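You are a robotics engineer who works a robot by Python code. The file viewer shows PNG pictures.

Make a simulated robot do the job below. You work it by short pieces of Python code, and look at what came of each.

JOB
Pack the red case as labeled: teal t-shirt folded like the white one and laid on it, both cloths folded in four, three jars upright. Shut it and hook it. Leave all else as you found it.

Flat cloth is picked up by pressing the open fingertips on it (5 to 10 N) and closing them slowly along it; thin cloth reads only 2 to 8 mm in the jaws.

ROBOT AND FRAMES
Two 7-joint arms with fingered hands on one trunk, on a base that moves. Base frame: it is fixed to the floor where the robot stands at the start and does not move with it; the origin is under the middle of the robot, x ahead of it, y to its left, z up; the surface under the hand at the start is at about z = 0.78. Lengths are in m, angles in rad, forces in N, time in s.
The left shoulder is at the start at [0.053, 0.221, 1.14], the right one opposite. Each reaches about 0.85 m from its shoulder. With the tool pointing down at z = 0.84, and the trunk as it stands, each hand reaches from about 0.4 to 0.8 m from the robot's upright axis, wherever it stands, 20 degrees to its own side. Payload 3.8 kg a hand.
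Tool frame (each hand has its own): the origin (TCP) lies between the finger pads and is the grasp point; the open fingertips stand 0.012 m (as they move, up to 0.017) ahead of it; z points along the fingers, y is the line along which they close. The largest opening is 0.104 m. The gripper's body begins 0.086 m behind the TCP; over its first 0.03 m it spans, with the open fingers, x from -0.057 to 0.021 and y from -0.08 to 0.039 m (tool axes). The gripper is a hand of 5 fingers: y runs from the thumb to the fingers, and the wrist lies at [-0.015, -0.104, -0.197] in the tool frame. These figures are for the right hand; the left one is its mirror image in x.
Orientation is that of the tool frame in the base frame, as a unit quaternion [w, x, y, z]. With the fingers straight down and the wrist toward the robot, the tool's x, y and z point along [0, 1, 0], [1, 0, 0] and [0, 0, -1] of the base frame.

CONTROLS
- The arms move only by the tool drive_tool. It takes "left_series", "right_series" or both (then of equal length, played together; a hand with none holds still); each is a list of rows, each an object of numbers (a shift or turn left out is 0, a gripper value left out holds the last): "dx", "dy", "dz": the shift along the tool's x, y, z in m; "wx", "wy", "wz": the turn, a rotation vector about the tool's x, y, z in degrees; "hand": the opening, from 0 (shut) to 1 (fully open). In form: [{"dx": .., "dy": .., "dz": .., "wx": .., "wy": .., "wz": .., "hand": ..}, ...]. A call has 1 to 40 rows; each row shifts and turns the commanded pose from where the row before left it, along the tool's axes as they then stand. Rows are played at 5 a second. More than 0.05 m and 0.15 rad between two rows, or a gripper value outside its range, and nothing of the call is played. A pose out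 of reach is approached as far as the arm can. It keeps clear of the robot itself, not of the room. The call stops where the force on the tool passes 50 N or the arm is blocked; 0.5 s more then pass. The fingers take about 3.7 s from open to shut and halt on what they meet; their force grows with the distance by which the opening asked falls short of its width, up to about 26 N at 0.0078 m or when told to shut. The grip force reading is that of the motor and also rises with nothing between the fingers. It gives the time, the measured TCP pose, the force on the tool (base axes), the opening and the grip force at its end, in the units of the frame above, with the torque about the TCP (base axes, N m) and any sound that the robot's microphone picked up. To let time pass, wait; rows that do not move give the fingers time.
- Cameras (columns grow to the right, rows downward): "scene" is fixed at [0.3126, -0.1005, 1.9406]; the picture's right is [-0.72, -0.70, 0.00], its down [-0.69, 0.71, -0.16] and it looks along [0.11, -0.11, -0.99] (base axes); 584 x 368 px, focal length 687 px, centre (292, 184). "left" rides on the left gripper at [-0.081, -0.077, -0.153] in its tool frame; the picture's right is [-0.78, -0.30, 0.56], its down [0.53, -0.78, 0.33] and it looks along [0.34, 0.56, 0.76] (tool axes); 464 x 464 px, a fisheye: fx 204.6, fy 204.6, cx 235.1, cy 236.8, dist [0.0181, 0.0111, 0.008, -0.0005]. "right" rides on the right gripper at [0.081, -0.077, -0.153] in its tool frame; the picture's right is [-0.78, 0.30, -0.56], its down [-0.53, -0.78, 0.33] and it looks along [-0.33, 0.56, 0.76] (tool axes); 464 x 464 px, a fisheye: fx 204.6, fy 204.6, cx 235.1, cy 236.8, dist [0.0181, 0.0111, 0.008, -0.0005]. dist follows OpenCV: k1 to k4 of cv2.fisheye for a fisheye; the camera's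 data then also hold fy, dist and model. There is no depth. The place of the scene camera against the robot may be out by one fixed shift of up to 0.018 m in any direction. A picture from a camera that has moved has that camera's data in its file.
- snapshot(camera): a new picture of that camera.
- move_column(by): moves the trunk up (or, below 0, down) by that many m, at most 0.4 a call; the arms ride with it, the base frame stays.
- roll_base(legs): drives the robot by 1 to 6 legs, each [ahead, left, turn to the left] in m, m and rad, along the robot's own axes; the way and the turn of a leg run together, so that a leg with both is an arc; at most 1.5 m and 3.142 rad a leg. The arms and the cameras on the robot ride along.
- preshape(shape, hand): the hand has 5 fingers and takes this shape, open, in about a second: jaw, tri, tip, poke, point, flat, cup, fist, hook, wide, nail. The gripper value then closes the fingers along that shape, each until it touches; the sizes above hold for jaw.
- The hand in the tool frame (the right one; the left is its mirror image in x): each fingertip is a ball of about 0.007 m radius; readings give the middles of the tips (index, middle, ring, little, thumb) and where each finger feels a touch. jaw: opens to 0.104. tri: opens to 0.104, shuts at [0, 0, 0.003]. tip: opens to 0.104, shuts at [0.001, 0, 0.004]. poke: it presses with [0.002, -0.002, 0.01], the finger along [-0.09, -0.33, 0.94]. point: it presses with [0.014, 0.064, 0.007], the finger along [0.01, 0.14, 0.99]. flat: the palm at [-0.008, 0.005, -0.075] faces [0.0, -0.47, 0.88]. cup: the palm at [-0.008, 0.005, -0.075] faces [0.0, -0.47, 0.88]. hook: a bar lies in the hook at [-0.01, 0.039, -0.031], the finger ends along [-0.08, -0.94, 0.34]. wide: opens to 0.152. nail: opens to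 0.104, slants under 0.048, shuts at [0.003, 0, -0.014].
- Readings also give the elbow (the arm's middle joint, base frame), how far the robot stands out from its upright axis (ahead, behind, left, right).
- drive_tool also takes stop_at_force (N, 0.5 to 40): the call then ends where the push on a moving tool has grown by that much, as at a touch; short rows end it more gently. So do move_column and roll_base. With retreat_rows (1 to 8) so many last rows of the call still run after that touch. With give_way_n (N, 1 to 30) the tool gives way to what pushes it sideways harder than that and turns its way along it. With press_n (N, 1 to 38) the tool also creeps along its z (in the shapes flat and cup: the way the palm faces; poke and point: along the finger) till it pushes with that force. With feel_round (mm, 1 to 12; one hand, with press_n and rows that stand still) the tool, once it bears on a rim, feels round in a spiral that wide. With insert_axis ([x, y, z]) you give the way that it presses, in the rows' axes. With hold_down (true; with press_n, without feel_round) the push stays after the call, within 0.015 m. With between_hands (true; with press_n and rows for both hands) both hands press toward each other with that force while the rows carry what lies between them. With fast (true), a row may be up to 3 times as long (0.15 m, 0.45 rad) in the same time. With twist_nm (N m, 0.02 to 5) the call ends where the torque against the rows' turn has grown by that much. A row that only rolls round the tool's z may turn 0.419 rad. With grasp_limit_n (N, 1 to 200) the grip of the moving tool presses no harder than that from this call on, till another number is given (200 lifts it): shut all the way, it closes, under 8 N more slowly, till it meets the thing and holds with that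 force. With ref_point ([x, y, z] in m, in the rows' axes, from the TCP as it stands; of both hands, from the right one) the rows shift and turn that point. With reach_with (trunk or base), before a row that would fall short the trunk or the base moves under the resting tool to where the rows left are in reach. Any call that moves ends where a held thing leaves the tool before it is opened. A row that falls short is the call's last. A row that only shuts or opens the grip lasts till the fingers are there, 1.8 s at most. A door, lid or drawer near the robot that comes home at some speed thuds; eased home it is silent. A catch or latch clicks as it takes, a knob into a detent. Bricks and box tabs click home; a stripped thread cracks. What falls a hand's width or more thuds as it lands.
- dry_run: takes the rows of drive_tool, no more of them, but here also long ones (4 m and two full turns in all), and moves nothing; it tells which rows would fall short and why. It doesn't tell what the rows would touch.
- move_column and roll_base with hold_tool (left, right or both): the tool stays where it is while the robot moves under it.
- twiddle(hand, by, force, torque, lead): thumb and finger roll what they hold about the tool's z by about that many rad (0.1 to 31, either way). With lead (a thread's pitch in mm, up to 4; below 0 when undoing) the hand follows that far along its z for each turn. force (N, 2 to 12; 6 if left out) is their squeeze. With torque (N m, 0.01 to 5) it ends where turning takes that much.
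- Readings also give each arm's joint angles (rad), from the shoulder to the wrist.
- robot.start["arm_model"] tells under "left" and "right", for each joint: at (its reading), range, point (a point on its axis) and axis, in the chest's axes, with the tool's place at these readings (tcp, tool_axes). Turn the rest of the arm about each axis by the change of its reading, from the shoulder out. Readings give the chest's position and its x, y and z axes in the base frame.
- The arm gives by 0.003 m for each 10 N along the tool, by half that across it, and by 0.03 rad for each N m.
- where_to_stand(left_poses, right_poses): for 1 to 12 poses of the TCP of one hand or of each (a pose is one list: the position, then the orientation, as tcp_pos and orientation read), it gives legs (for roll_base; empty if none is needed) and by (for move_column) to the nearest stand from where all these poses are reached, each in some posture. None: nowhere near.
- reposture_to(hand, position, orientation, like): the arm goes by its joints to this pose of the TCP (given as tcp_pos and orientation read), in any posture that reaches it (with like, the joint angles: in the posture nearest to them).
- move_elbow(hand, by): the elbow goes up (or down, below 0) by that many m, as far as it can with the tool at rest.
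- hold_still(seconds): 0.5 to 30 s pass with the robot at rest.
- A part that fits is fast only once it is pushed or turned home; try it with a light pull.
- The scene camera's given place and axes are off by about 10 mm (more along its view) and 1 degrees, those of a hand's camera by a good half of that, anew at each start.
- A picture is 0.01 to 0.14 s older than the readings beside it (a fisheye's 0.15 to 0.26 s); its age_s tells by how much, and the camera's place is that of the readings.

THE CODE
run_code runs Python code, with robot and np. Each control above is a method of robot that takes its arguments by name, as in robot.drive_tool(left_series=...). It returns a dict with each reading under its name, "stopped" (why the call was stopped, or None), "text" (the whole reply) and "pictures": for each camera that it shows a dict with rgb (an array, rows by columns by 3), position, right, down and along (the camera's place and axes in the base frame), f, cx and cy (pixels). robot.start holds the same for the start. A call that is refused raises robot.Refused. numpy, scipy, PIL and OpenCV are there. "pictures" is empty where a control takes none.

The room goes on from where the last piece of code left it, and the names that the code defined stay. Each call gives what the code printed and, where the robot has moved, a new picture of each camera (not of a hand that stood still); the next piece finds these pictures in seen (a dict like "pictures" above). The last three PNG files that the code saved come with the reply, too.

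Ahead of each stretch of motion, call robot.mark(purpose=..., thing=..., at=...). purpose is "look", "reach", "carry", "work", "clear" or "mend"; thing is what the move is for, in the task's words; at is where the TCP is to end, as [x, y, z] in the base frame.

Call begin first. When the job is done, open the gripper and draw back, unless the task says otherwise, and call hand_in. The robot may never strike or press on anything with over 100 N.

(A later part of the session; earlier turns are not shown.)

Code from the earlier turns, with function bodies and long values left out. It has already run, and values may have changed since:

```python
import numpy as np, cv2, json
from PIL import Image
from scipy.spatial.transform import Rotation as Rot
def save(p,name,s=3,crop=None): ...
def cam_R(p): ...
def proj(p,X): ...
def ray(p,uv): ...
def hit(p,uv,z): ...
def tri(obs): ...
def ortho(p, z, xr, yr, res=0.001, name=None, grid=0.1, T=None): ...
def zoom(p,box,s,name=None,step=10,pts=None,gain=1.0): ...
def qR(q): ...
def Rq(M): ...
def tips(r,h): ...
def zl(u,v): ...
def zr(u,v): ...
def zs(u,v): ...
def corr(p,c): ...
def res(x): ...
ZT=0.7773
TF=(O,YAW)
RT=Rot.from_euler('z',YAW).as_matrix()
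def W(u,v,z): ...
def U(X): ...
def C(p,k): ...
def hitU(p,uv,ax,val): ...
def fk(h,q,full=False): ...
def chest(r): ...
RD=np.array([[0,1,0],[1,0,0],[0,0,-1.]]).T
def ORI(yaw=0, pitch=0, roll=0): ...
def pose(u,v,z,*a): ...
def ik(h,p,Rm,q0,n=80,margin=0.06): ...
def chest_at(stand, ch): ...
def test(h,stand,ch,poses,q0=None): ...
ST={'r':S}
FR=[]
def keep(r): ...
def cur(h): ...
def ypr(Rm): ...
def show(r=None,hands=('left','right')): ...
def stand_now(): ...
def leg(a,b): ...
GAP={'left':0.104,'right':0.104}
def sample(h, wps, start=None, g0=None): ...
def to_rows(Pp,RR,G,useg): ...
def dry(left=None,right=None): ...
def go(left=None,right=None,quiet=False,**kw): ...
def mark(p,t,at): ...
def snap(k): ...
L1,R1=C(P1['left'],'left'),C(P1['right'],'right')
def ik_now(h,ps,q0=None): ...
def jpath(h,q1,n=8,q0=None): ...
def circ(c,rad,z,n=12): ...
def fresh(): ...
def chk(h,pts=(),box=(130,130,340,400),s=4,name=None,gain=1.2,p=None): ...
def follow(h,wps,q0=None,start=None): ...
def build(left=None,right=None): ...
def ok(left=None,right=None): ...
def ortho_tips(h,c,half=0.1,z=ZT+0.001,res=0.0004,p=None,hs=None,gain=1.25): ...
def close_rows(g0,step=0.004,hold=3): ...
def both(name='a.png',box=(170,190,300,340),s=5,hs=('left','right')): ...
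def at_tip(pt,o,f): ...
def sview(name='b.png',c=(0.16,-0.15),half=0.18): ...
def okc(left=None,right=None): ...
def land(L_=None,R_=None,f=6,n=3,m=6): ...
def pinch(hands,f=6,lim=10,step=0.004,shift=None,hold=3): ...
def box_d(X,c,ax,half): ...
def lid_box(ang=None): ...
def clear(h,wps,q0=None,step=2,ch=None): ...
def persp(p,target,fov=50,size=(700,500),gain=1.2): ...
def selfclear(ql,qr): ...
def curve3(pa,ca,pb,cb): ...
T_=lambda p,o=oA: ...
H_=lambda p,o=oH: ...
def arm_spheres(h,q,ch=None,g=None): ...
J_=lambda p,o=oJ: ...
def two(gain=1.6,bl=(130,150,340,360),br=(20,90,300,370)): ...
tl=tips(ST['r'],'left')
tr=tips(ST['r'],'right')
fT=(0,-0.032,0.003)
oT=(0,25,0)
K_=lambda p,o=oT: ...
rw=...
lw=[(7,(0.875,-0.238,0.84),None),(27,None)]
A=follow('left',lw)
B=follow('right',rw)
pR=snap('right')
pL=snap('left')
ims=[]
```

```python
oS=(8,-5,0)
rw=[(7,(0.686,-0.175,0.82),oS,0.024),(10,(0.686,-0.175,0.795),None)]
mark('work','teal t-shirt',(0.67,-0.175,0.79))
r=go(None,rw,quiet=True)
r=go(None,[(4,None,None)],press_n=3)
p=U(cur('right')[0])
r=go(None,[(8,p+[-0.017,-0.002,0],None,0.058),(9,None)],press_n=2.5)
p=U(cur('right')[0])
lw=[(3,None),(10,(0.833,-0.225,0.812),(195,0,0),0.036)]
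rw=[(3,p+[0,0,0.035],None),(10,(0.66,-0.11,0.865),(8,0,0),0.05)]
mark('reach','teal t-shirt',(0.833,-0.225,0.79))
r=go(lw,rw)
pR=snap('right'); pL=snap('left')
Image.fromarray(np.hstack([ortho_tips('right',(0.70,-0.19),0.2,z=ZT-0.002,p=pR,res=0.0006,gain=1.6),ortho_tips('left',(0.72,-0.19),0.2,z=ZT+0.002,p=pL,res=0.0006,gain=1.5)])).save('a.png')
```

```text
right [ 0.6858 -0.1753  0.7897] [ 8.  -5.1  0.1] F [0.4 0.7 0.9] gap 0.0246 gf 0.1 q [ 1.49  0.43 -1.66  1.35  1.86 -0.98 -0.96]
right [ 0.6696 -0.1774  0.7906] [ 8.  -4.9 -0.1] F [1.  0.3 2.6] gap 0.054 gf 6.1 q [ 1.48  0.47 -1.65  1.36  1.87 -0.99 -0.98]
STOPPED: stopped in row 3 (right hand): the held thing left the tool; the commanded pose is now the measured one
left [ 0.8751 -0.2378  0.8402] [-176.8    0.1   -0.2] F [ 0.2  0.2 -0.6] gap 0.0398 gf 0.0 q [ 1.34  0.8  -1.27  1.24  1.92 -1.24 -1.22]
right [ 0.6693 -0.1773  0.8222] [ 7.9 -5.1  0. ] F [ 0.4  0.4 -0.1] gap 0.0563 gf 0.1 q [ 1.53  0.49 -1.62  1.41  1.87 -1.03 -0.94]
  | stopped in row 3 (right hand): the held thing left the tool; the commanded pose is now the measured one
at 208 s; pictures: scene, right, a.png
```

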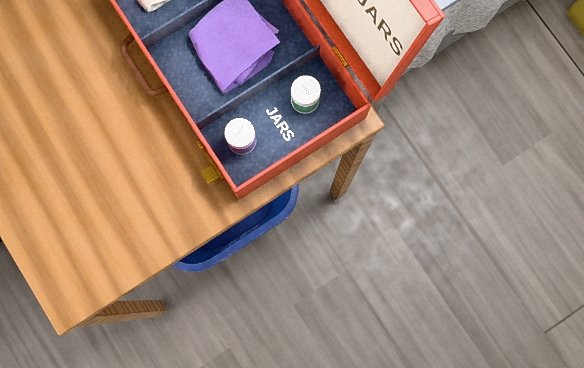

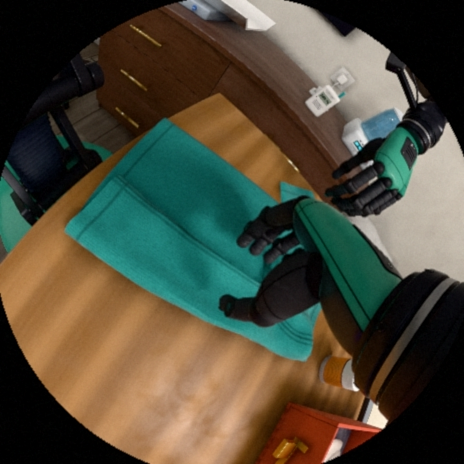

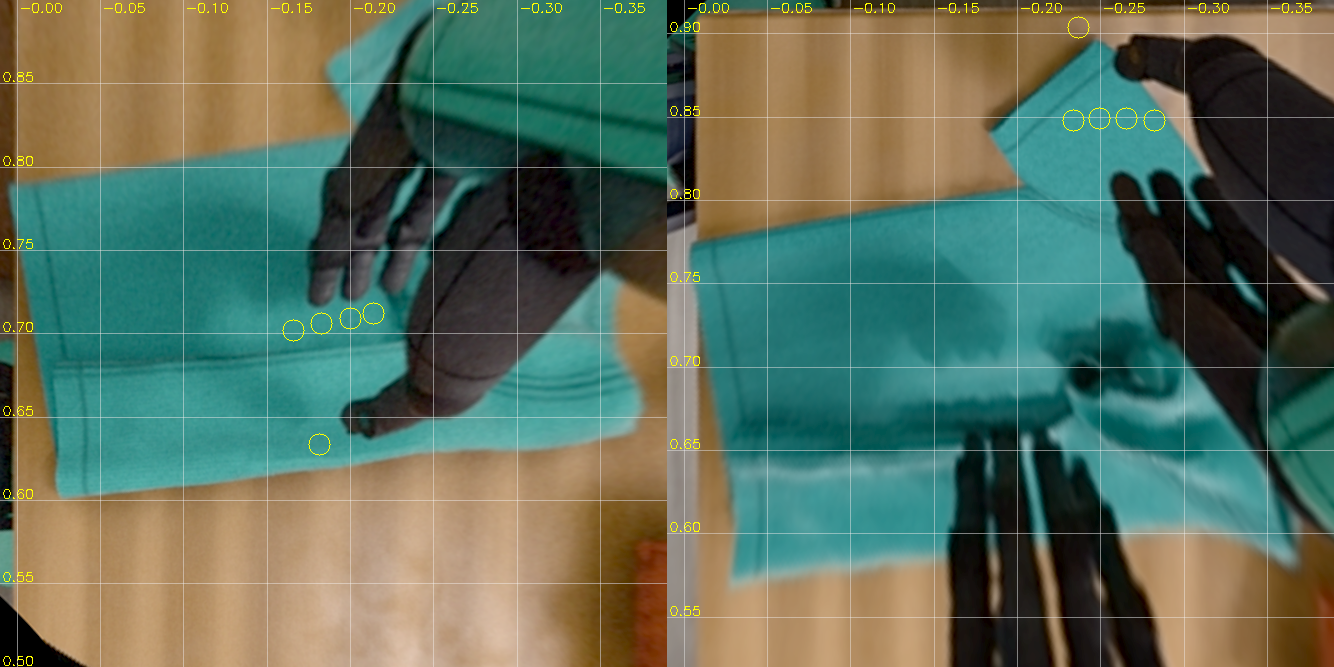

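```python
fresh()
import inspect
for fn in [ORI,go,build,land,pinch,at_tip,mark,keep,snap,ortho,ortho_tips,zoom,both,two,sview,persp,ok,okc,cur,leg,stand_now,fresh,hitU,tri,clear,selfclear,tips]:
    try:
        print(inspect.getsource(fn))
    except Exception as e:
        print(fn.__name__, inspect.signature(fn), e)
```

```text
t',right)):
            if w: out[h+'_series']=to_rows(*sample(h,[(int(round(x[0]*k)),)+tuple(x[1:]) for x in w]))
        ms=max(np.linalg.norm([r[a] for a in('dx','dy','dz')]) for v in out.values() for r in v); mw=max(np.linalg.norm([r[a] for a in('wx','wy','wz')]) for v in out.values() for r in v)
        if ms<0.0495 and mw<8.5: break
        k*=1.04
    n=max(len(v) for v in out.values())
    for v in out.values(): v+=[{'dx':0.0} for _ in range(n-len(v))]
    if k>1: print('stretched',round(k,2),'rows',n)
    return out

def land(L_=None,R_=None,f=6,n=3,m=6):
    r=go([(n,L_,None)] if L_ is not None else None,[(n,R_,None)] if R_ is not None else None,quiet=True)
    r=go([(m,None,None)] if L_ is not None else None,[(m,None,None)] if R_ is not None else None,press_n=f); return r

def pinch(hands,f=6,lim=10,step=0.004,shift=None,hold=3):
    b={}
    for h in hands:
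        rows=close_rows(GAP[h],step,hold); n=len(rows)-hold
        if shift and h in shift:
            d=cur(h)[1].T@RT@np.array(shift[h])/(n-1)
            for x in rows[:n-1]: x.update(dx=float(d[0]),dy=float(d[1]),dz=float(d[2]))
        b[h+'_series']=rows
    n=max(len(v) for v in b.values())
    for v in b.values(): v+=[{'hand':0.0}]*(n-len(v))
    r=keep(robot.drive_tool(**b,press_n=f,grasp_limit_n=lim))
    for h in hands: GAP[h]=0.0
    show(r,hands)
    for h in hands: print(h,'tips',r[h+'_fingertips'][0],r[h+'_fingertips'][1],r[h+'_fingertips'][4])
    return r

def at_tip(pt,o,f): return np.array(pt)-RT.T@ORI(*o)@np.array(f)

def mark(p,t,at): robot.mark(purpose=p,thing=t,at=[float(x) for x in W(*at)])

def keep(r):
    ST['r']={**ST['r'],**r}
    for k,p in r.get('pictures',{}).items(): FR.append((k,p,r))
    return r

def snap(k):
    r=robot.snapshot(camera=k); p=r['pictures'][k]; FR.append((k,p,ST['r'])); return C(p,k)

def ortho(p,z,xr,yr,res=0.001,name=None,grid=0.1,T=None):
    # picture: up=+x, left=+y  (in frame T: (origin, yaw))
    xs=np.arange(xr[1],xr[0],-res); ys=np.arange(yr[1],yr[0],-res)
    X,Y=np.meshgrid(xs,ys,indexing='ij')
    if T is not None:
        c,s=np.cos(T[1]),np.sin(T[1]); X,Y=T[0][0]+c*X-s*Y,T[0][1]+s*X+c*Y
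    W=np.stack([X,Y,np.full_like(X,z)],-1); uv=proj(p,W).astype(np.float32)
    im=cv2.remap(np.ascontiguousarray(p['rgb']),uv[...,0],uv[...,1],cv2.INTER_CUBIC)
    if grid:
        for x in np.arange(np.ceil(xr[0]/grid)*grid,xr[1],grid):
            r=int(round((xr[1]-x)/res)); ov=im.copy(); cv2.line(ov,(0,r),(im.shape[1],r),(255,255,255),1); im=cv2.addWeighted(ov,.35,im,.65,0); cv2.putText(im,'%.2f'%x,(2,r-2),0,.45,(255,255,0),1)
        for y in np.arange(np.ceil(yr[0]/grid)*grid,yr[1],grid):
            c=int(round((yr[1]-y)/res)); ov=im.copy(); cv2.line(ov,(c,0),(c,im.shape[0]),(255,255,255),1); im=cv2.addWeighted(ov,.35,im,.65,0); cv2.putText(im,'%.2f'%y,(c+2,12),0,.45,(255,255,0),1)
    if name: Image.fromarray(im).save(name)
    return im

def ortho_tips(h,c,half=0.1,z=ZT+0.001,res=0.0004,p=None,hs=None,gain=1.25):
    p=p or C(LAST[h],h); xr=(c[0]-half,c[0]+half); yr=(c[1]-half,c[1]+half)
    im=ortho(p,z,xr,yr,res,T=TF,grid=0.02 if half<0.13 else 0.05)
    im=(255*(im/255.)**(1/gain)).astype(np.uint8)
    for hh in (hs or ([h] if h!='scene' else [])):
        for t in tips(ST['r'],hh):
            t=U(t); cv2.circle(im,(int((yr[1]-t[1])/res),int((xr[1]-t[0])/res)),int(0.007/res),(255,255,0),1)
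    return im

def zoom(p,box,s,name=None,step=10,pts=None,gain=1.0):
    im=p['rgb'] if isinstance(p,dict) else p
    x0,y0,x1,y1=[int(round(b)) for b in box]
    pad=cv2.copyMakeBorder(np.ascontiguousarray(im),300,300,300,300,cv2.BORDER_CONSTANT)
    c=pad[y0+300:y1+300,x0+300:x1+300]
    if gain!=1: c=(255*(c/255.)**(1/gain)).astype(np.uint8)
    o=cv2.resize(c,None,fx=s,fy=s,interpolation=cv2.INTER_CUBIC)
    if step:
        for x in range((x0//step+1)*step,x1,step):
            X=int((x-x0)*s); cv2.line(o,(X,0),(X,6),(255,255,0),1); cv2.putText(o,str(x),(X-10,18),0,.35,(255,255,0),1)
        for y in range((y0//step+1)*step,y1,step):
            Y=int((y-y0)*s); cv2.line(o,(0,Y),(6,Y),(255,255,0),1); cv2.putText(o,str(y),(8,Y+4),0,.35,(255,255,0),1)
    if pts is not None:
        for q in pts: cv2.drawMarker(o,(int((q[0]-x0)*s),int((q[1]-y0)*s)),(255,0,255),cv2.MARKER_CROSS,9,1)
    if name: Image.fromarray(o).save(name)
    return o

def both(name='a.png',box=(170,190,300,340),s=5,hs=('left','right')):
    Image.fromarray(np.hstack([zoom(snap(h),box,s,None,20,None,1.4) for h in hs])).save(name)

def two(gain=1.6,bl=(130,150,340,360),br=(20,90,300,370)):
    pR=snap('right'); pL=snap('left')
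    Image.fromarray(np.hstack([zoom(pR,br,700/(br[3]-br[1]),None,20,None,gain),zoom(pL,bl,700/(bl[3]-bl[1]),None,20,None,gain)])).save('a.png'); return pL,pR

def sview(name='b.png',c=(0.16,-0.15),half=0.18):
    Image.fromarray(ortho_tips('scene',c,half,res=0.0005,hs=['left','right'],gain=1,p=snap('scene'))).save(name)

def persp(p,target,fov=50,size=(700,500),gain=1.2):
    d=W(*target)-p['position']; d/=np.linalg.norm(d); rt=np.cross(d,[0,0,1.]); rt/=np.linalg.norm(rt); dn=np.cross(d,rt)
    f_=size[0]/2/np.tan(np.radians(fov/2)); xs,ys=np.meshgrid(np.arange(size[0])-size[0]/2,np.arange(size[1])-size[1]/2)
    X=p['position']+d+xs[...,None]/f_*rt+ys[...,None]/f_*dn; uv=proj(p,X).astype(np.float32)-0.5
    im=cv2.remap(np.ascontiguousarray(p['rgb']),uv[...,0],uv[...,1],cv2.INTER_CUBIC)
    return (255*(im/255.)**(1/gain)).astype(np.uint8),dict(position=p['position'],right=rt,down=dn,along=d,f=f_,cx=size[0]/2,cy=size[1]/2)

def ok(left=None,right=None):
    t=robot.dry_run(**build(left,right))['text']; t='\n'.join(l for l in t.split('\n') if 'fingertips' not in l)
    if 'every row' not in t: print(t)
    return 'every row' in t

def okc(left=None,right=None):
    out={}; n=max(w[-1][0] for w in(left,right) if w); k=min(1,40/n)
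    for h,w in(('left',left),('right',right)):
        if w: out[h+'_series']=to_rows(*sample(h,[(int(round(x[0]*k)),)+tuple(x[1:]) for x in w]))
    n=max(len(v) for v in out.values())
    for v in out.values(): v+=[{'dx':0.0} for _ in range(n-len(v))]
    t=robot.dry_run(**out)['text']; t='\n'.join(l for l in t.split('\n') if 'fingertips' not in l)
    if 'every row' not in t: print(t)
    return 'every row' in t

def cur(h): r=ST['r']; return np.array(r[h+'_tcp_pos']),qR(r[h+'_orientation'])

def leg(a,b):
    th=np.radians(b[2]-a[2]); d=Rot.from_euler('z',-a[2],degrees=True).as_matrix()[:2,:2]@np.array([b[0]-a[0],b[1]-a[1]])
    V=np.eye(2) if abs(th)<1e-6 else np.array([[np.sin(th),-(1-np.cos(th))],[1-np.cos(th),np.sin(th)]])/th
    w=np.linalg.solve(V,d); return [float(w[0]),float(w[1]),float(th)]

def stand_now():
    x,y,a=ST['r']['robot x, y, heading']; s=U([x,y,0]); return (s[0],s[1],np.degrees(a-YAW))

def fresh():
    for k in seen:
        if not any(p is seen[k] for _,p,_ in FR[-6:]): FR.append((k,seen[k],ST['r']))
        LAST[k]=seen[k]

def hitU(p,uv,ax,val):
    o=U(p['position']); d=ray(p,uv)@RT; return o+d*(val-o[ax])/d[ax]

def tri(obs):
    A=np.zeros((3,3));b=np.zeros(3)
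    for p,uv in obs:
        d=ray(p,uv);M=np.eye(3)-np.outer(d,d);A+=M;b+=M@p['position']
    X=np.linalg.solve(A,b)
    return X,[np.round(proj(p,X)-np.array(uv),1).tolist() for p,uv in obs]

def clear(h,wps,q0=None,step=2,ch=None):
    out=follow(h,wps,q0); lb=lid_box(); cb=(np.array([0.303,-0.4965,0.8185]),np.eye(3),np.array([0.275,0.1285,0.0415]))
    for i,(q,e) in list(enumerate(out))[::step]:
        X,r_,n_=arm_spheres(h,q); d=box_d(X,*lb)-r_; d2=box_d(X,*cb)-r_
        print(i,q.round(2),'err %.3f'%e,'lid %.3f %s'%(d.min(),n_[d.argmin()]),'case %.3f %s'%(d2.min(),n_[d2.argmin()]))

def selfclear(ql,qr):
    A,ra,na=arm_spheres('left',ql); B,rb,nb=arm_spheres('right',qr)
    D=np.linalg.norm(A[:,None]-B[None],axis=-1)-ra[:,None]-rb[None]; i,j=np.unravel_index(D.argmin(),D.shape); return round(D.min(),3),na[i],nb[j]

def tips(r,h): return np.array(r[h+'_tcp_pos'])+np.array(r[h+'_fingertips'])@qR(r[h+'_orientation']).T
at 208 s; pictures: none, as the robot has not moved
```

```python
pL=snap('left'); pR=snap('right'); pS=snap('scene')
Image.fromarray(np.hstack([cv2.resize(pL['rgb'],None,fx=1.6,fy=1.6,interpolation=cv2.INTER_CUBIC),cv2.resize(pR['rgb'],None,fx=1.6,fy=1.6,interpolation=cv2.INTER_CUBIC)])).save('a.png')
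a=ortho(pL,ZT+.003,(0.5,0.98),(-0.66,0.04),0.0008,None,0.05,TF); b=ortho(pR,ZT+.003,(0.5,0.98),(-0.66,0.04),0.0008,None,0.05,TF)
Image.fromarray(np.vstack([a,b])).save('b.png')
Image.fromarray(cv2.resize(pS['rgb'],None,fx=2,fy=2,interpolation=cv2.INTER_CUBIC)).save('c.png')
print(ST['r']['text'])
print(GAP)
```

```text
clock: 207.9
left_tcp_pos: [1.3497, -0.2242, 0.8402]
left_orientation: [0.001, -0.649, 0.761, 0.002]
left_ft_force: [0.2, 0.2, -0.6]
left_moment: [0.01, 0.07, 0.0]
left_finger_gap: 0.0398
left_finger_force: 0.0
left_shape: jaw
left_fingertips: [[-0.0057, 0.027, 0.0037], [0.0103, 0.0268, 0.0047], [0.0266, 0.0276, -0.0007], [0.0428, 0.0299, -0.0118], [0.0004, -0.0282, 0.0029]]
left_joint angles: [1.344, 0.798, -1.274, 1.243, 1.922, -1.241, -1.215]
left_elbow: [1.621, 0.024, 1.0658]
right_tcp_pos: [1.1616, -0.1212, 0.8222]
right_orientation: [-0.033, 0.733, 0.679, -0.03]
right_ft_force: [0.5, 0.3, -0.1]
right_moment: [-0.03, 0.08, -0.01]
right_finger_gap: 0.0563
right_finger_force: 0.1
right_shape: jaw
right_fingertips: [[0.0066, 0.0344, 0.0044], [-0.0107, 0.0358, 0.0035], [-0.028, 0.0361, 0.0011], [-0.0421, 0.036, -0.0118], [0.0004, -0.0362, 0.0027]]
right_joint angles: [1.527, 0.49, -1.623, 1.41, 1.869, -1.033, -0.937]
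right_elbow: [0.885, 0.134, 1.0872]
left joints allow a turn about the tool's z of: [1.047, -4.014]
right joints allow a turn about the tool's z of: [3.665, -1.571]
trunk travel left (down, up): [-0.219, 0.238]
robot x, y, heading: [1.2786, 0.37, -1.795]
stands out: [0.63, 0.36, 0.48, 0.4]
chest position: [1.2761, 0.3587, 1.1458]
chest axes: [[-0.2172, -0.9647, -0.1486], [0.9756, -0.2196, -0.0001], [-0.0326, -0.145, 0.9889]]
stopped in row 3 (right hand): the held thing left the tool; the commanded pose is now the measured one
{'left': 0.036, 'right': 0.05}
at 208 s; pictures: a.png, b.png, c.png
```

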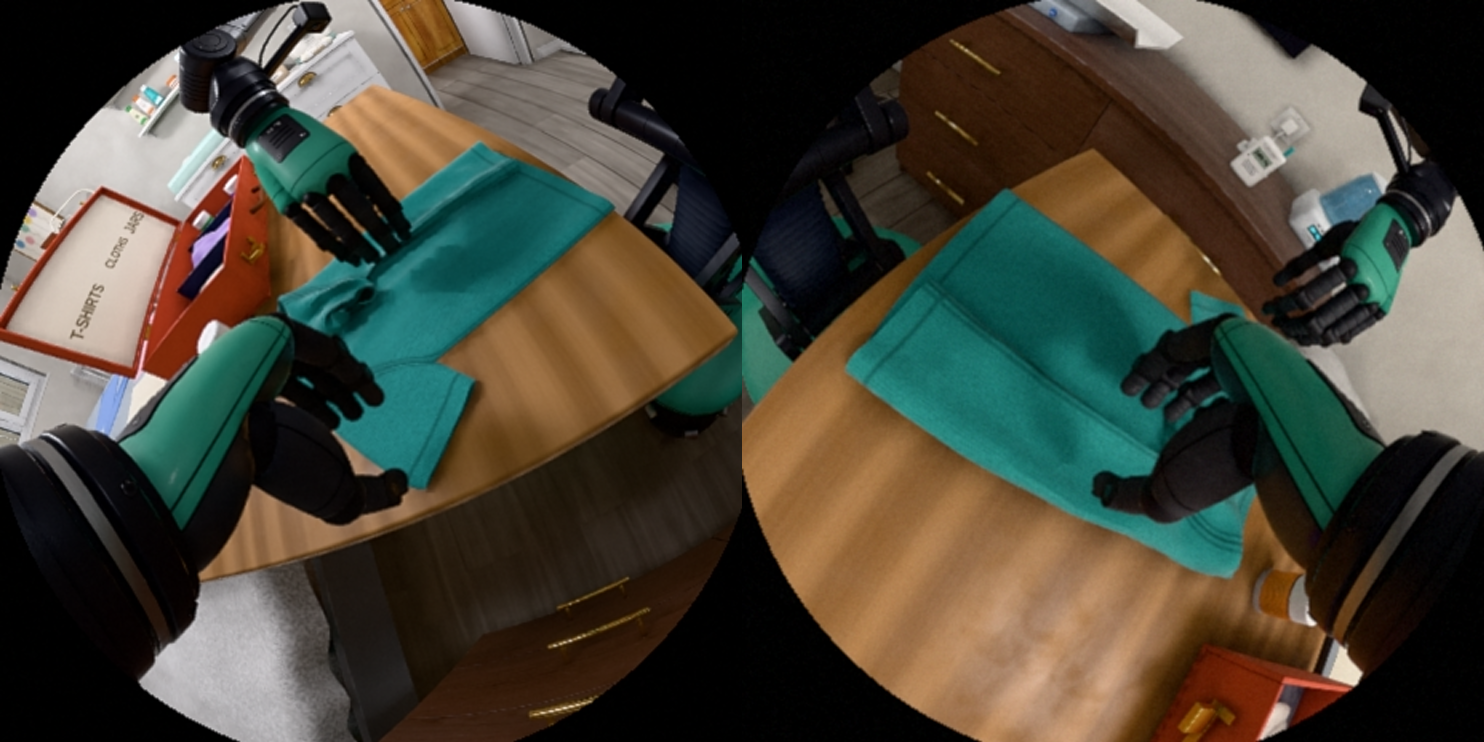

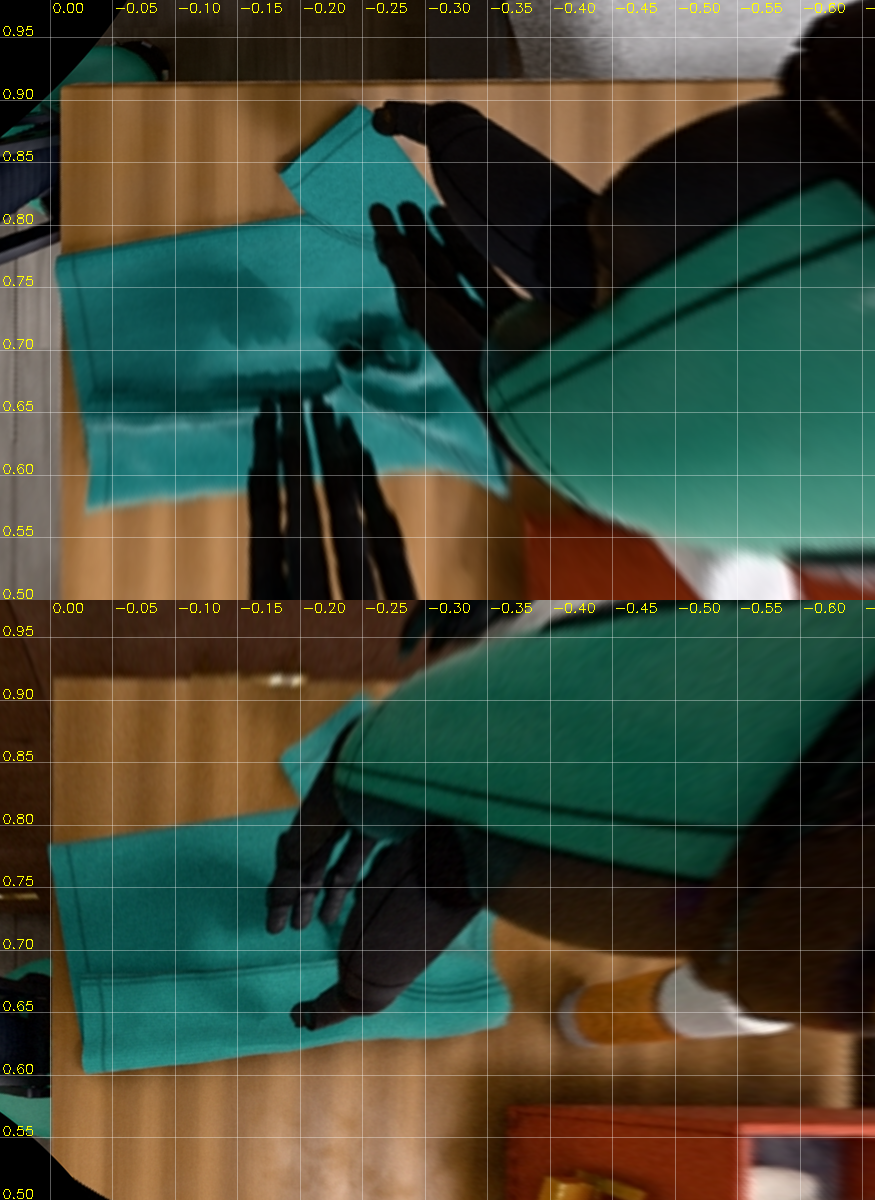

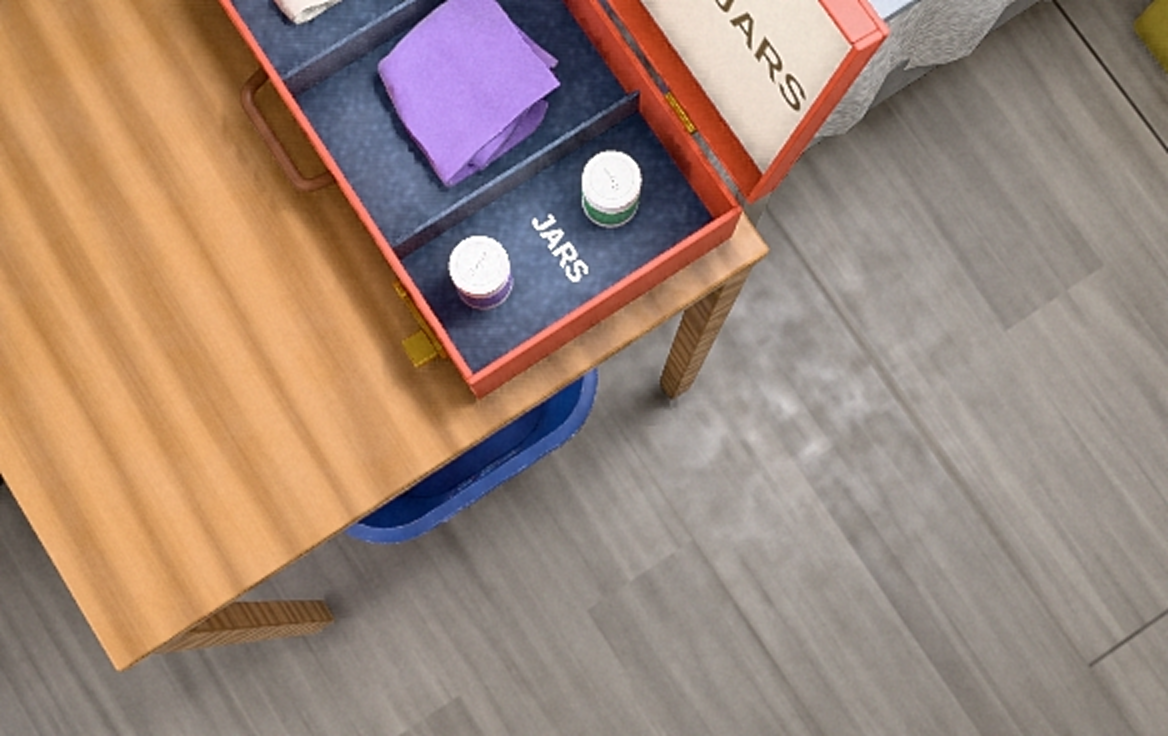

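```python
def ypr(R):
    M=RT.T@R@RD.T; y,p,r=Rot.from_matrix(M).as_euler('ZYX',degrees=True); return (round(y,0),round(-p,0),round(r,0))
last=None
for i,(k,p,r) in enumerate(FR):
    c=r.get('clock')
    if c==last or c is None or c<110: continue
    last=c
    s='%d t%.1f '%(i,c)
    for h in('left','right'):
        if h+'_tcp_pos' in r: s+=' | %s %s %s g%.3f F%.1f'%(h[0],U(np.array(r[h+'_tcp_pos'])).round(3),ypr(qR(r[h+'_orientation'])),r[h+'_finger_gap'],r[h+'_finger_force'])
    print(s.replace('np.float64',''))
```

```text
117 t111.5  | l [0.2  0.03 0.9 ] ((-70.0), (0.0), (0.0)) g0.039 F0.0 | r [ 0.258 -0.565  0.921] ((90.0), (-33.0), (-0.0)) g0.004 F12.1
122 t114.9  | l [0.2  0.03 0.9 ] ((-70.0), (0.0), (0.0)) g0.039 F0.0 | r [ 0.255 -0.46   0.805] ((90.0), (-18.0), (-0.0)) g0.004 F7.6
129 t119.6  | l [0.2  0.03 0.9 ] ((-70.0), (0.0), (0.0)) g0.039 F0.1 | r [ 0.241 -0.42   0.96 ] ((80.0), (0.0), (0.0)) g0.039 F0.0
136 t128.4  | l [ 0.928 -0.206  0.9  ] ((-160.0), (0.0), (0.0)) g0.039 F0.1 | r [ 0.477 -0.244  0.96 ] ((-10.0), (-0.0), (0.0)) g0.039 F0.0
139 t130.5  | l [ 0.927 -0.206  0.9  ] ((-160.0), (0.0), (0.0)) g0.039 F0.0 | r [ 0.513 -0.24   0.812] ((-0.0), (0.0), (0.0)) g0.039 F0.0
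143 t137.8  | l [ 0.927 -0.206  0.9  ] ((-160.0), (0.0), (0.0)) g0.039 F0.1 | r [ 0.61  -0.237  0.852] ((0.0), (-8.0), (0.0)) g0.013 F7.8
150 t142.3  | l [ 0.566 -0.083  0.816] ((180.0), (-28.0), (14.0)) g0.081 F0.1 | r [ 0.629 -0.24   0.88 ] ((22.0), (0.0), (0.0)) g0.013 F8.2
157 t145.8  | l [ 0.631 -0.066  0.841] ((-180.0), (-28.0), (14.0)) g0.081 F0.1 | r [ 0.617 -0.239  0.862] ((12.0), (-4.0), (-0.0)) g0.013 F8.3
162 t149.3  | l [ 0.535 -0.11   0.83 ] ((-180.0), (-12.0), (3.0)) g0.040 F0.1 | r [ 0.623 -0.236  0.885] ((28.0), (0.0), (0.0)) g0.013 F8.3
169 t153.7  | l [ 0.642 -0.073  0.792] ((180.0), (-10.0), (18.0)) g0.040 F0.0 | r [ 0.623 -0.236  0.886] ((28.0), (0.0), (0.0)) g0.013 F8.3
174 t157.2  | l [ 0.693 -0.046  0.785] ((-180.0), (32.0), (12.0)) g0.040 F0.0 | r [ 0.664 -0.24   0.814] ((0.0), (-18.0), (-0.0)) g0.013 F8.2
181 t162.8  | l [ 0.644 -0.057  0.795] ((180.0), (-10.0), (18.0)) g0.040 F0.1 | r [ 0.612 -0.238  0.856] ((14.0), (-4.0), (0.0)) g0.013 F8.8
188 t165.7  | l [ 0.599 -0.034  0.846] ((180.0), (-10.0), (18.0)) g0.040 F0.1 | r [ 0.535 -0.243  0.86 ] ((8.0), (6.0), (-0.0)) g0.013 F8.6
193 t169.6  | l [ 0.558 -0.153  0.808] ((180.0), (-32.0), (12.0)) g0.048 F0.0 | r [ 0.578 -0.246  0.888] ((25.0), (0.0), (0.0)) g0.013 F8.0
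198 t172.9  | l [ 0.588 -0.069  0.81 ] ((180.0), (-32.0), (12.0)) g0.050 F0.1 | r [ 0.578 -0.246  0.888] ((25.0), (0.0), (0.0)) g0.013 F8.1
203 t177.0  | l [ 0.573 -0.069  0.811] ((180.0), (-32.0), (12.0)) g0.007 F5.9 | r [ 0.578 -0.246  0.888] ((25.0), (0.0), (0.0)) g0.013 F7.1
208 t182.2  | l [ 0.612 -0.058  0.805] ((-176.0), (35.0), (4.0)) g0.007 F6.4 | r [ 0.645 -0.25   0.814] ((4.0), (-20.0), (-0.0)) g0.013 F7.9
213 t186.2  | l [ 0.76 -0.12  0.9 ] ((-178.0), (5.0), (-0.0)) g0.040 F0.0 | r [ 0.656 -0.252  0.818] ((48.0), (-10.0), (0.0)) g0.013 F7.7
218 t190.2  | l [ 0.76 -0.12  0.9 ] ((-178.0), (5.0), (-0.0)) g0.040 F0.2 | r [ 0.569 -0.2    0.884] ((0.0), (0.0), (-0.0)) g0.039 F0.1
223 t192.5  | l [ 0.815 -0.238  0.82 ] ((-177.0), (0.0), (0.0)) g0.040 F0.0 | r [ 0.6   -0.091  0.874] ((-0.0), (0.0), (-0.0)) g0.049 F0.1
228 t195.1  | l [ 0.815 -0.238  0.82 ] ((-177.0), (0.0), (-0.0)) g0.040 F0.2 | r [ 0.636 -0.314  0.864] ((-0.0), (-0.0), (0.0)) g0.045 F0.1
235 t201.0  | l [ 0.875 -0.238  0.84 ] ((-177.0), (0.0), (-0.0)) g0.040 F0.0 | r [ 0.68  -0.3    0.876] ((0.0), (5.0), (-0.0)) g0.049 F0.0
242 t207.9  | l [ 0.875 -0.238  0.84 ] ((-177.0), (0.0), (-0.0)) g0.040 F0.0 | r [ 0.669 -0.177  0.822] ((8.0), (-5.0), (0.0)) g0.056 F0.1
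at 208 s; pictures: none, as the robot has not moved
```

```python
rows=[]
for i0 in (139,193,198,203,208,213):
    ims={}
    for k,p,r in FR[i0:i0+5]:
        if k in('left','right') and r['clock']==FR[i0][2]['clock']: ims[k]=p['rgb']
    if len(ims)<2: ims={**{'left':np.zeros((464,464,3),np.uint8),'right':np.zeros((464,464,3),np.uint8)},**ims}
    rows.append(np.hstack([ims['left'],ims['right']]))
Image.fromarray(np.vstack(rows[:3])).save('a.png'); Image.fromarray(np.vstack(rows[3:])).save('b.png')
k,p,r=[f for f in FR[139:143] if f[0]=='right'][0]
Image.fromarray(ortho(C(p,'right'),ZT+.003,(0.4,0.9),(-0.45,0.04),0.0008,None,0.05,TF)).save('c.png')
```

```text
at 208 s; pictures: a.png, b.png, c.png
```

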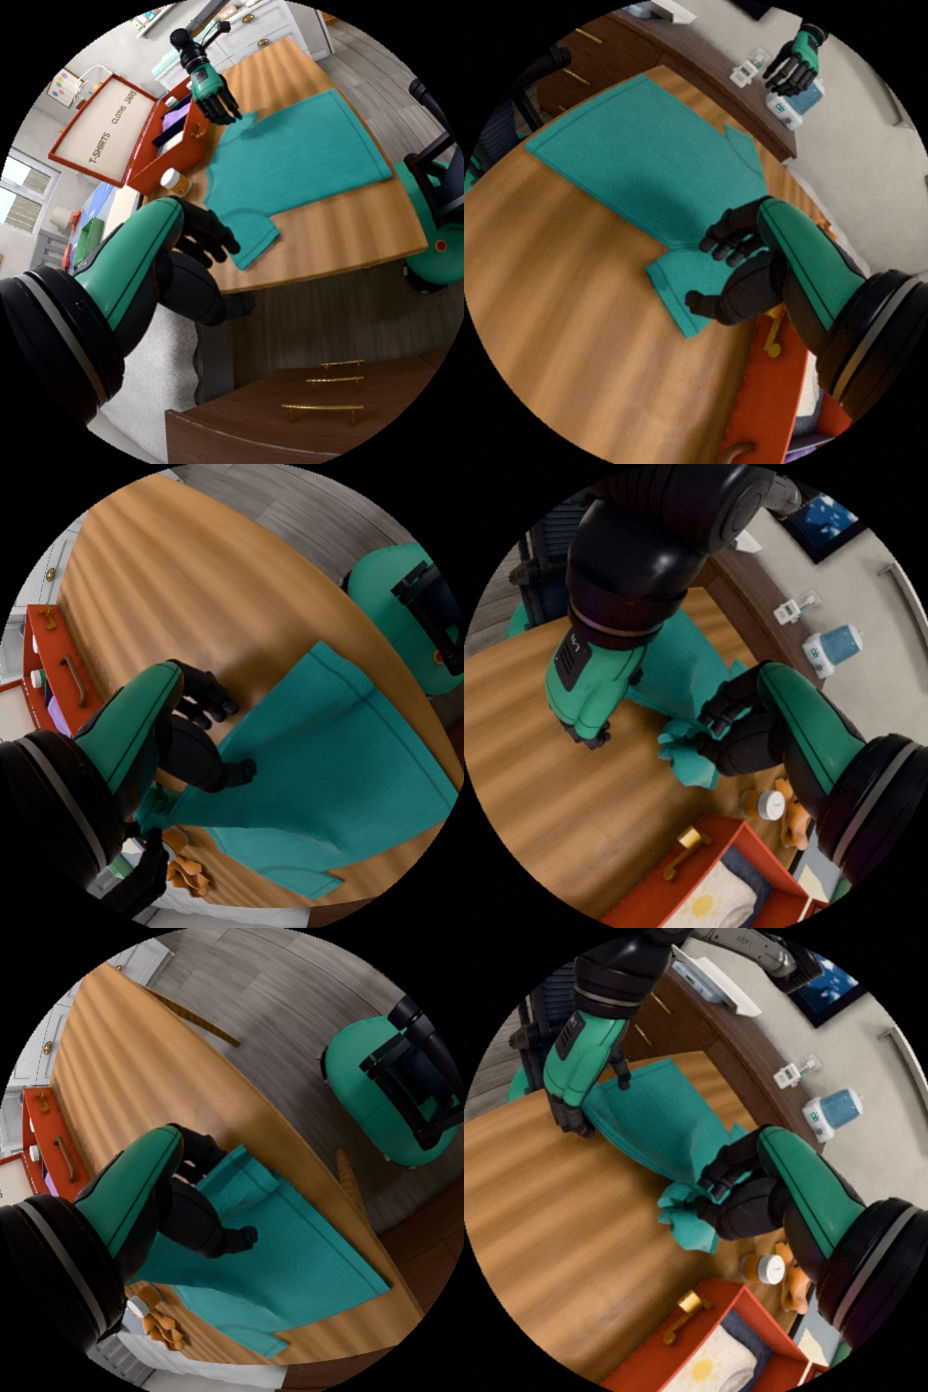

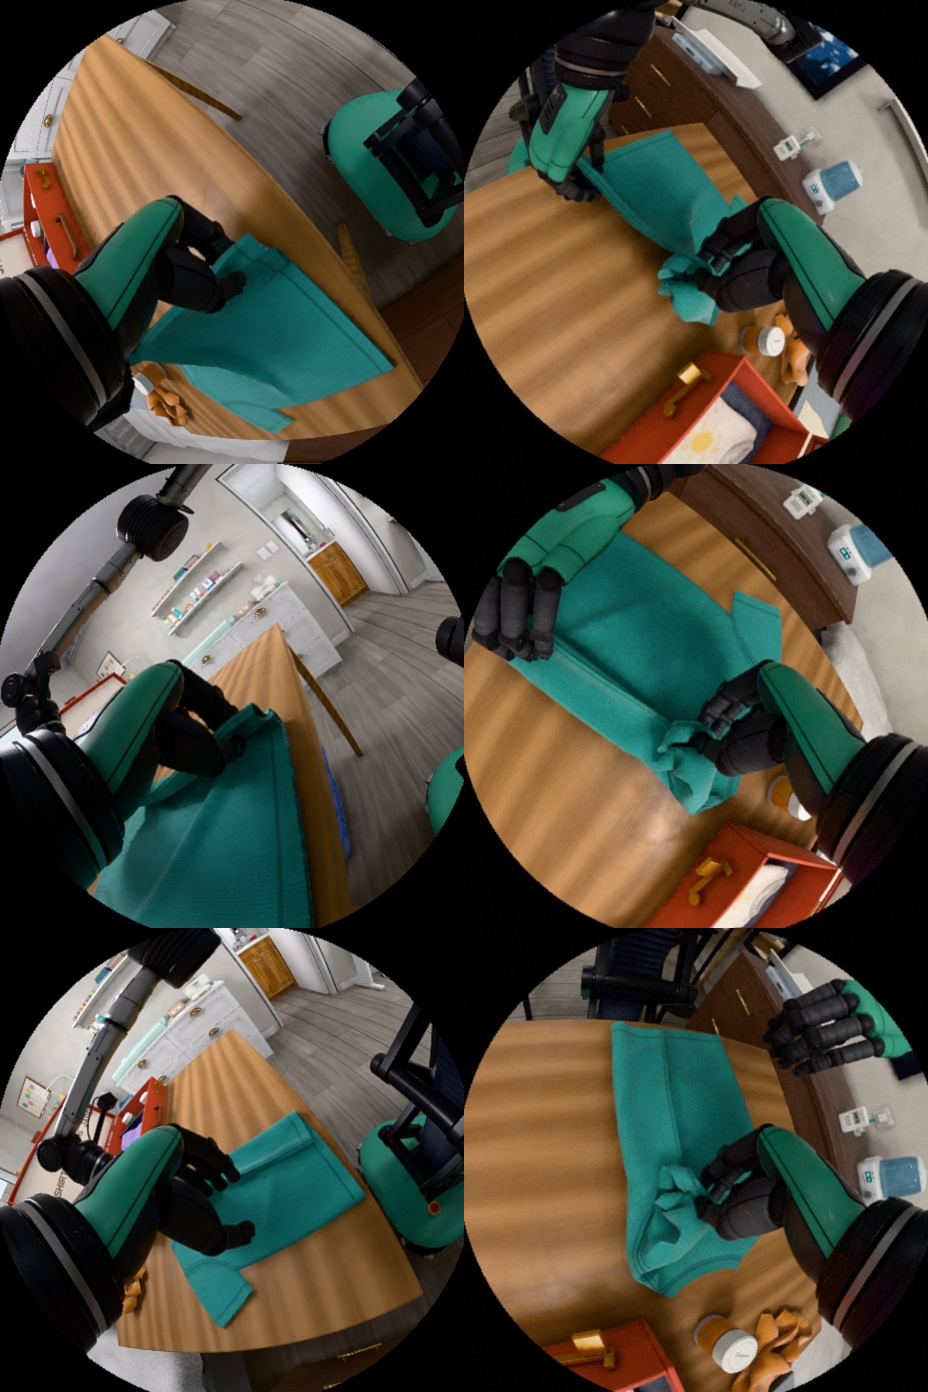

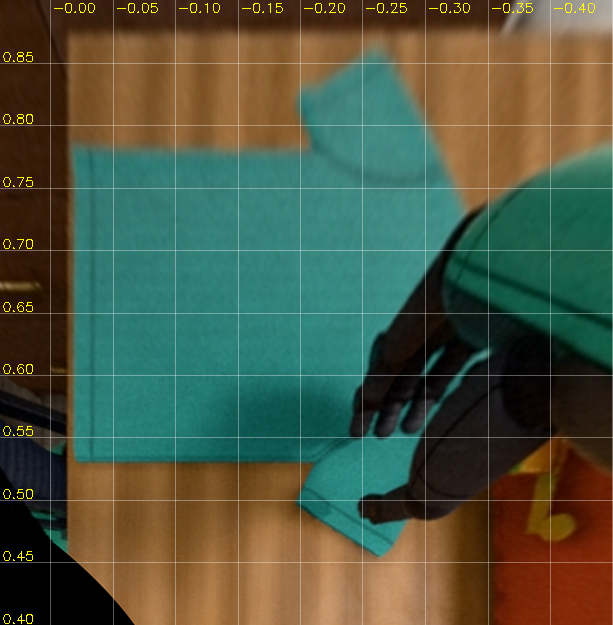

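```python
GAP['left']=0.04; GAP['right']=0.056
H0=np.array([0.776,-0.004]); an=np.radians(8.6); a_=np.array([np.sin(an),-np.cos(an)]); b_=np.array([np.cos(an),np.sin(an)])
def SP(s,t,z): q=H0+s*a_+t*b_; return (q[0],q[1],z)
print(SP(.232,.02,0),SP(.24,-.048,0),SP(.135,-.025,0),SP(.05,-.05,0))
wl=[(6,(0.833,-0.232,0.795),(195,0,0),0.04),(16,SP(.238,-.04,.885),(165,0,0),None)]
wr=[(6,None,None,None),(16,SP(.12,-.02,.83),(8,-32,-12),0.05)]
ol=follow('left',wl); orr=follow('right',wr)
for i in range(0,len(ol),2): print(i,ol[i][0].round(2),round(ol[i][1],3),orr[i][0].round(2),round(orr[i][1],3),selfclear(ol[i][0],orr[i][0]))
print(ok(wl,wr))
```

```text
(np.float64(0.8304673272998808), np.float64(-0.23040077353403116), 0) (np.float64(0.7644281761362339), np.float64(-0.24847922793657945), 0) (np.float64(0.7714683618387257), np.float64(-0.14122049502743853), 0) (np.float64(0.7340389481198352), np.float64(-0.060914586224535765), 0)
0 [ 1.34  0.8  -1.27  1.24  1.92 -1.24 -1.22] 0.0 [ 1.53  0.49 -1.62  1.41  1.87 -1.04 -0.94] 0.0 (np.float64(0.072), 'finger', 'finger')
2 [ 1.32  0.8  -1.28  1.27  1.9  -1.19 -1.18] 0.0 [ 1.53  0.49 -1.62  1.41  1.87 -1.04 -0.94] 0.0 (np.float64(0.061), 'finger', 'finger')
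4 [ 1.29  0.8  -1.31  1.32  1.86 -1.08 -1.07] 0.0 [ 1.53  0.49 -1.62  1.41  1.87 -1.04 -0.94] 0.0 (np.float64(0.045), 'finger', 'finger')
6 [ 1.27  0.8  -1.34  1.37  1.8  -0.98 -0.94] 0.0 [ 1.53  0.49 -1.62  1.41  1.87 -1.04 -0.94] 0.0 (np.float64(0.034), 'finger', 'finger')
8 [ 1.3   0.74 -1.33  1.32  1.83 -1.06 -1.03] 0.0 [ 1.56  0.46 -1.65  1.44  1.82 -1.03 -0.87] 0.0 (np.float64(0.012), 'finger', 'finger')
10 [ 1.34  0.67 -1.31  1.25  1.87 -1.17 -1.13] 0.0 [ 1.62  0.37 -1.72  1.48  1.69 -1.02 -0.7 ] 0.0 (np.float64(0.015), 'finger', 'finger')
12 [ 1.4   0.59 -1.3   1.17  1.9  -1.29 -1.23] 0.0 [ 1.69  0.22 -1.79  1.49  1.58 -1.07 -0.53] 0.0 (np.float64(0.032), 'finger', 'palm')
14 [ 1.45  0.52 -1.3   1.09  1.92 -1.39 -1.31] 0.0 [ 1.73  0.08 -1.84  1.46  1.51 -1.13 -0.42] 0.0 (np.float64(0.056), 'cam', 'palm')
16 [ 1.47  0.49 -1.29  1.05  1.93 -1.43 -1.34] 0.0 [ 1.74  0.02 -1.85  1.44  1.49 -1.16 -0.38] 0.0 (np.float64(0.052), 'cam', 'palm')
True
at 208 s; pictures: scene
```

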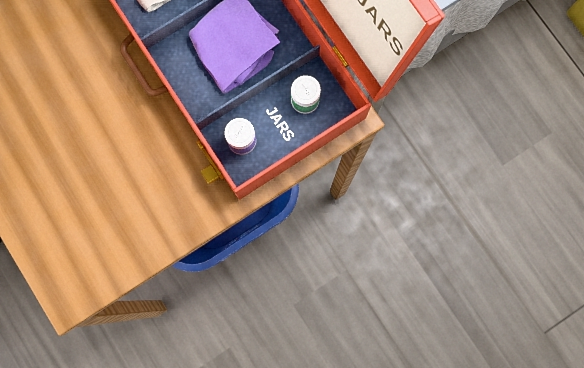

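```python
mark('reach','teal t-shirt sleeve',(0.833,-0.232,0.786))
r=go([(7,(0.834,-0.231,0.796),(195,0,0),0.04)],[(3,(0.675,-0.16,0.845),None,None),(7,(0.70,-0.10,0.855),(8,-15,-6),0.05)])
r=go([(6,None,None)],None,press_n=6)
pL=snap('left')
Image.fromarray(ortho_tips('left',(0.83,-0.22),0.1,p=pL)).save('a.png')
```

```text
Traceback (most recent call last):
  File "code88", line 2, in <module>
    r=go([(7,(0.834,-0.231,0.796),(195,0,0),0.04)],[(3,(0.675,-0.16,0.845),None,None),(7,(0.70,-0.10,0.855),(8,-15,-6),0.05)])
  File "code9", line 68, in go
    if not quiet: show(r,[h for h,w in(('left',left),('right',right)) if w])
                  ~~~~^^^^^^^^^^^^^^^^^^^^^^^^^^^^^^^^^^^^^^^^^^^^^^^^^^^^^^
  File "code9", line 16, in show
    print(h,U(r[h+'_tcp_pos']).round(4),ypr(qR(r[h+'_orientation'])).round(1),'F',(np.array(r[h+'_ft_force'])@RT).round(1),'gap',r[h+'_finger_gap'],'gf',r[h+'_finger_force'],'q',np.round(r[h+'_joint angles'],2))
                                        ^^^^^^^^^^^^^^^^^^^^^^^^^^^^^^^^^^
AttributeError: 'tuple' object has no attribute 'round'. Did you mean: 'count'?
at 210 s; pictures: scene, right, left
```

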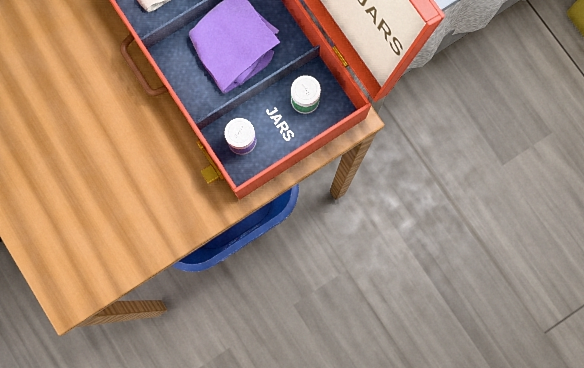

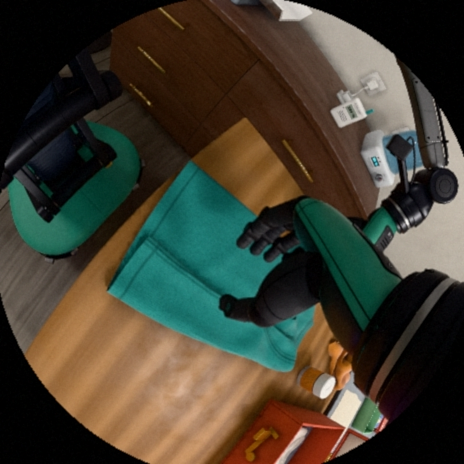

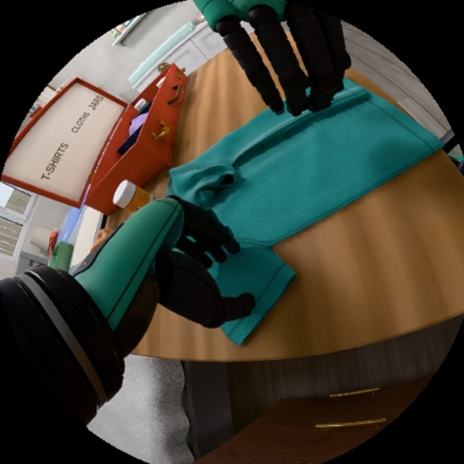

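```python
def ypr(R):
    M=RT.T@R@RD.T; y,p,r=Rot.from_matrix(M).as_euler('ZYX',degrees=True); return np.array([y,-p,r])
fresh(); show(ST['r'],['left','right']); print(GAP)
pL=snap('left')
Image.fromarray(ortho_tips('left',(0.83,-0.22),0.1,z=ZT+0.002,p=pL)).save('a.png')
```

```text
left [ 0.8338 -0.2312  0.7962] [-165.1   -0.    -0.3] F [-0.1  0.4 -0.7] gap 0.0398 gf 0.0 q [ 1.27  0.8  -1.32  1.38  1.79 -0.99 -0.93]
right [ 0.6998 -0.1005  0.8548] [  8.  -14.9  -6.1] F [ 0.3  0.3 -0.1] gap 0.0501 gf 0.1 q [ 1.7   0.49 -1.74  1.81  1.59 -1.01 -0.46]
{'left': 0.04, 'right': 0.05}
at 210 s; pictures: a.png
```

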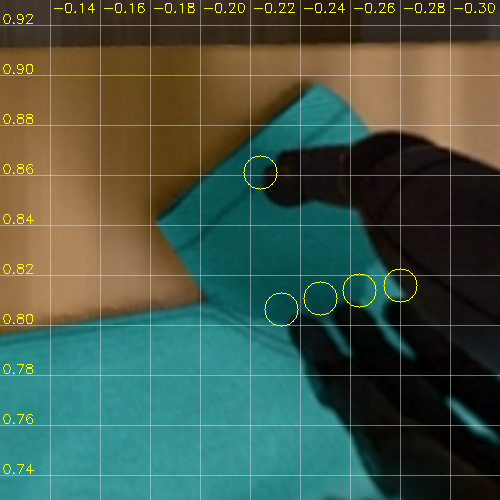

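```python
r=go([(6,None,None)],None,press_n=6)
r=pinch(['left'],6,8,shift={'left':(-0.0155,-0.004,0)})
pL,pR=two(1.5,(130,150,340,360),(120,120,400,400))
```

```text
left [ 0.8342 -0.2315  0.7887] [-165.1    0.2   -0.1] F [0.6 0.7 6.8] gap 0.0409 gf 0.0 q [ 1.25  0.79 -1.32  1.36  1.79 -0.98 -0.95]
left [ 0.8174 -0.2357  0.7869] [-165.1    0.3   -0.2] F [0.2 0.8 6.8] gap 0.0129 gf 7.9 q [ 1.25  0.75 -1.32  1.34  1.77 -0.98 -0.93]
left tips [-0.0058, 0.0092, 0.0011] [0.0108, 0.0105, 0.0024] [-0.0005, -0.006, 0.0017]
at 214 s; pictures: scene, left, a.png
```

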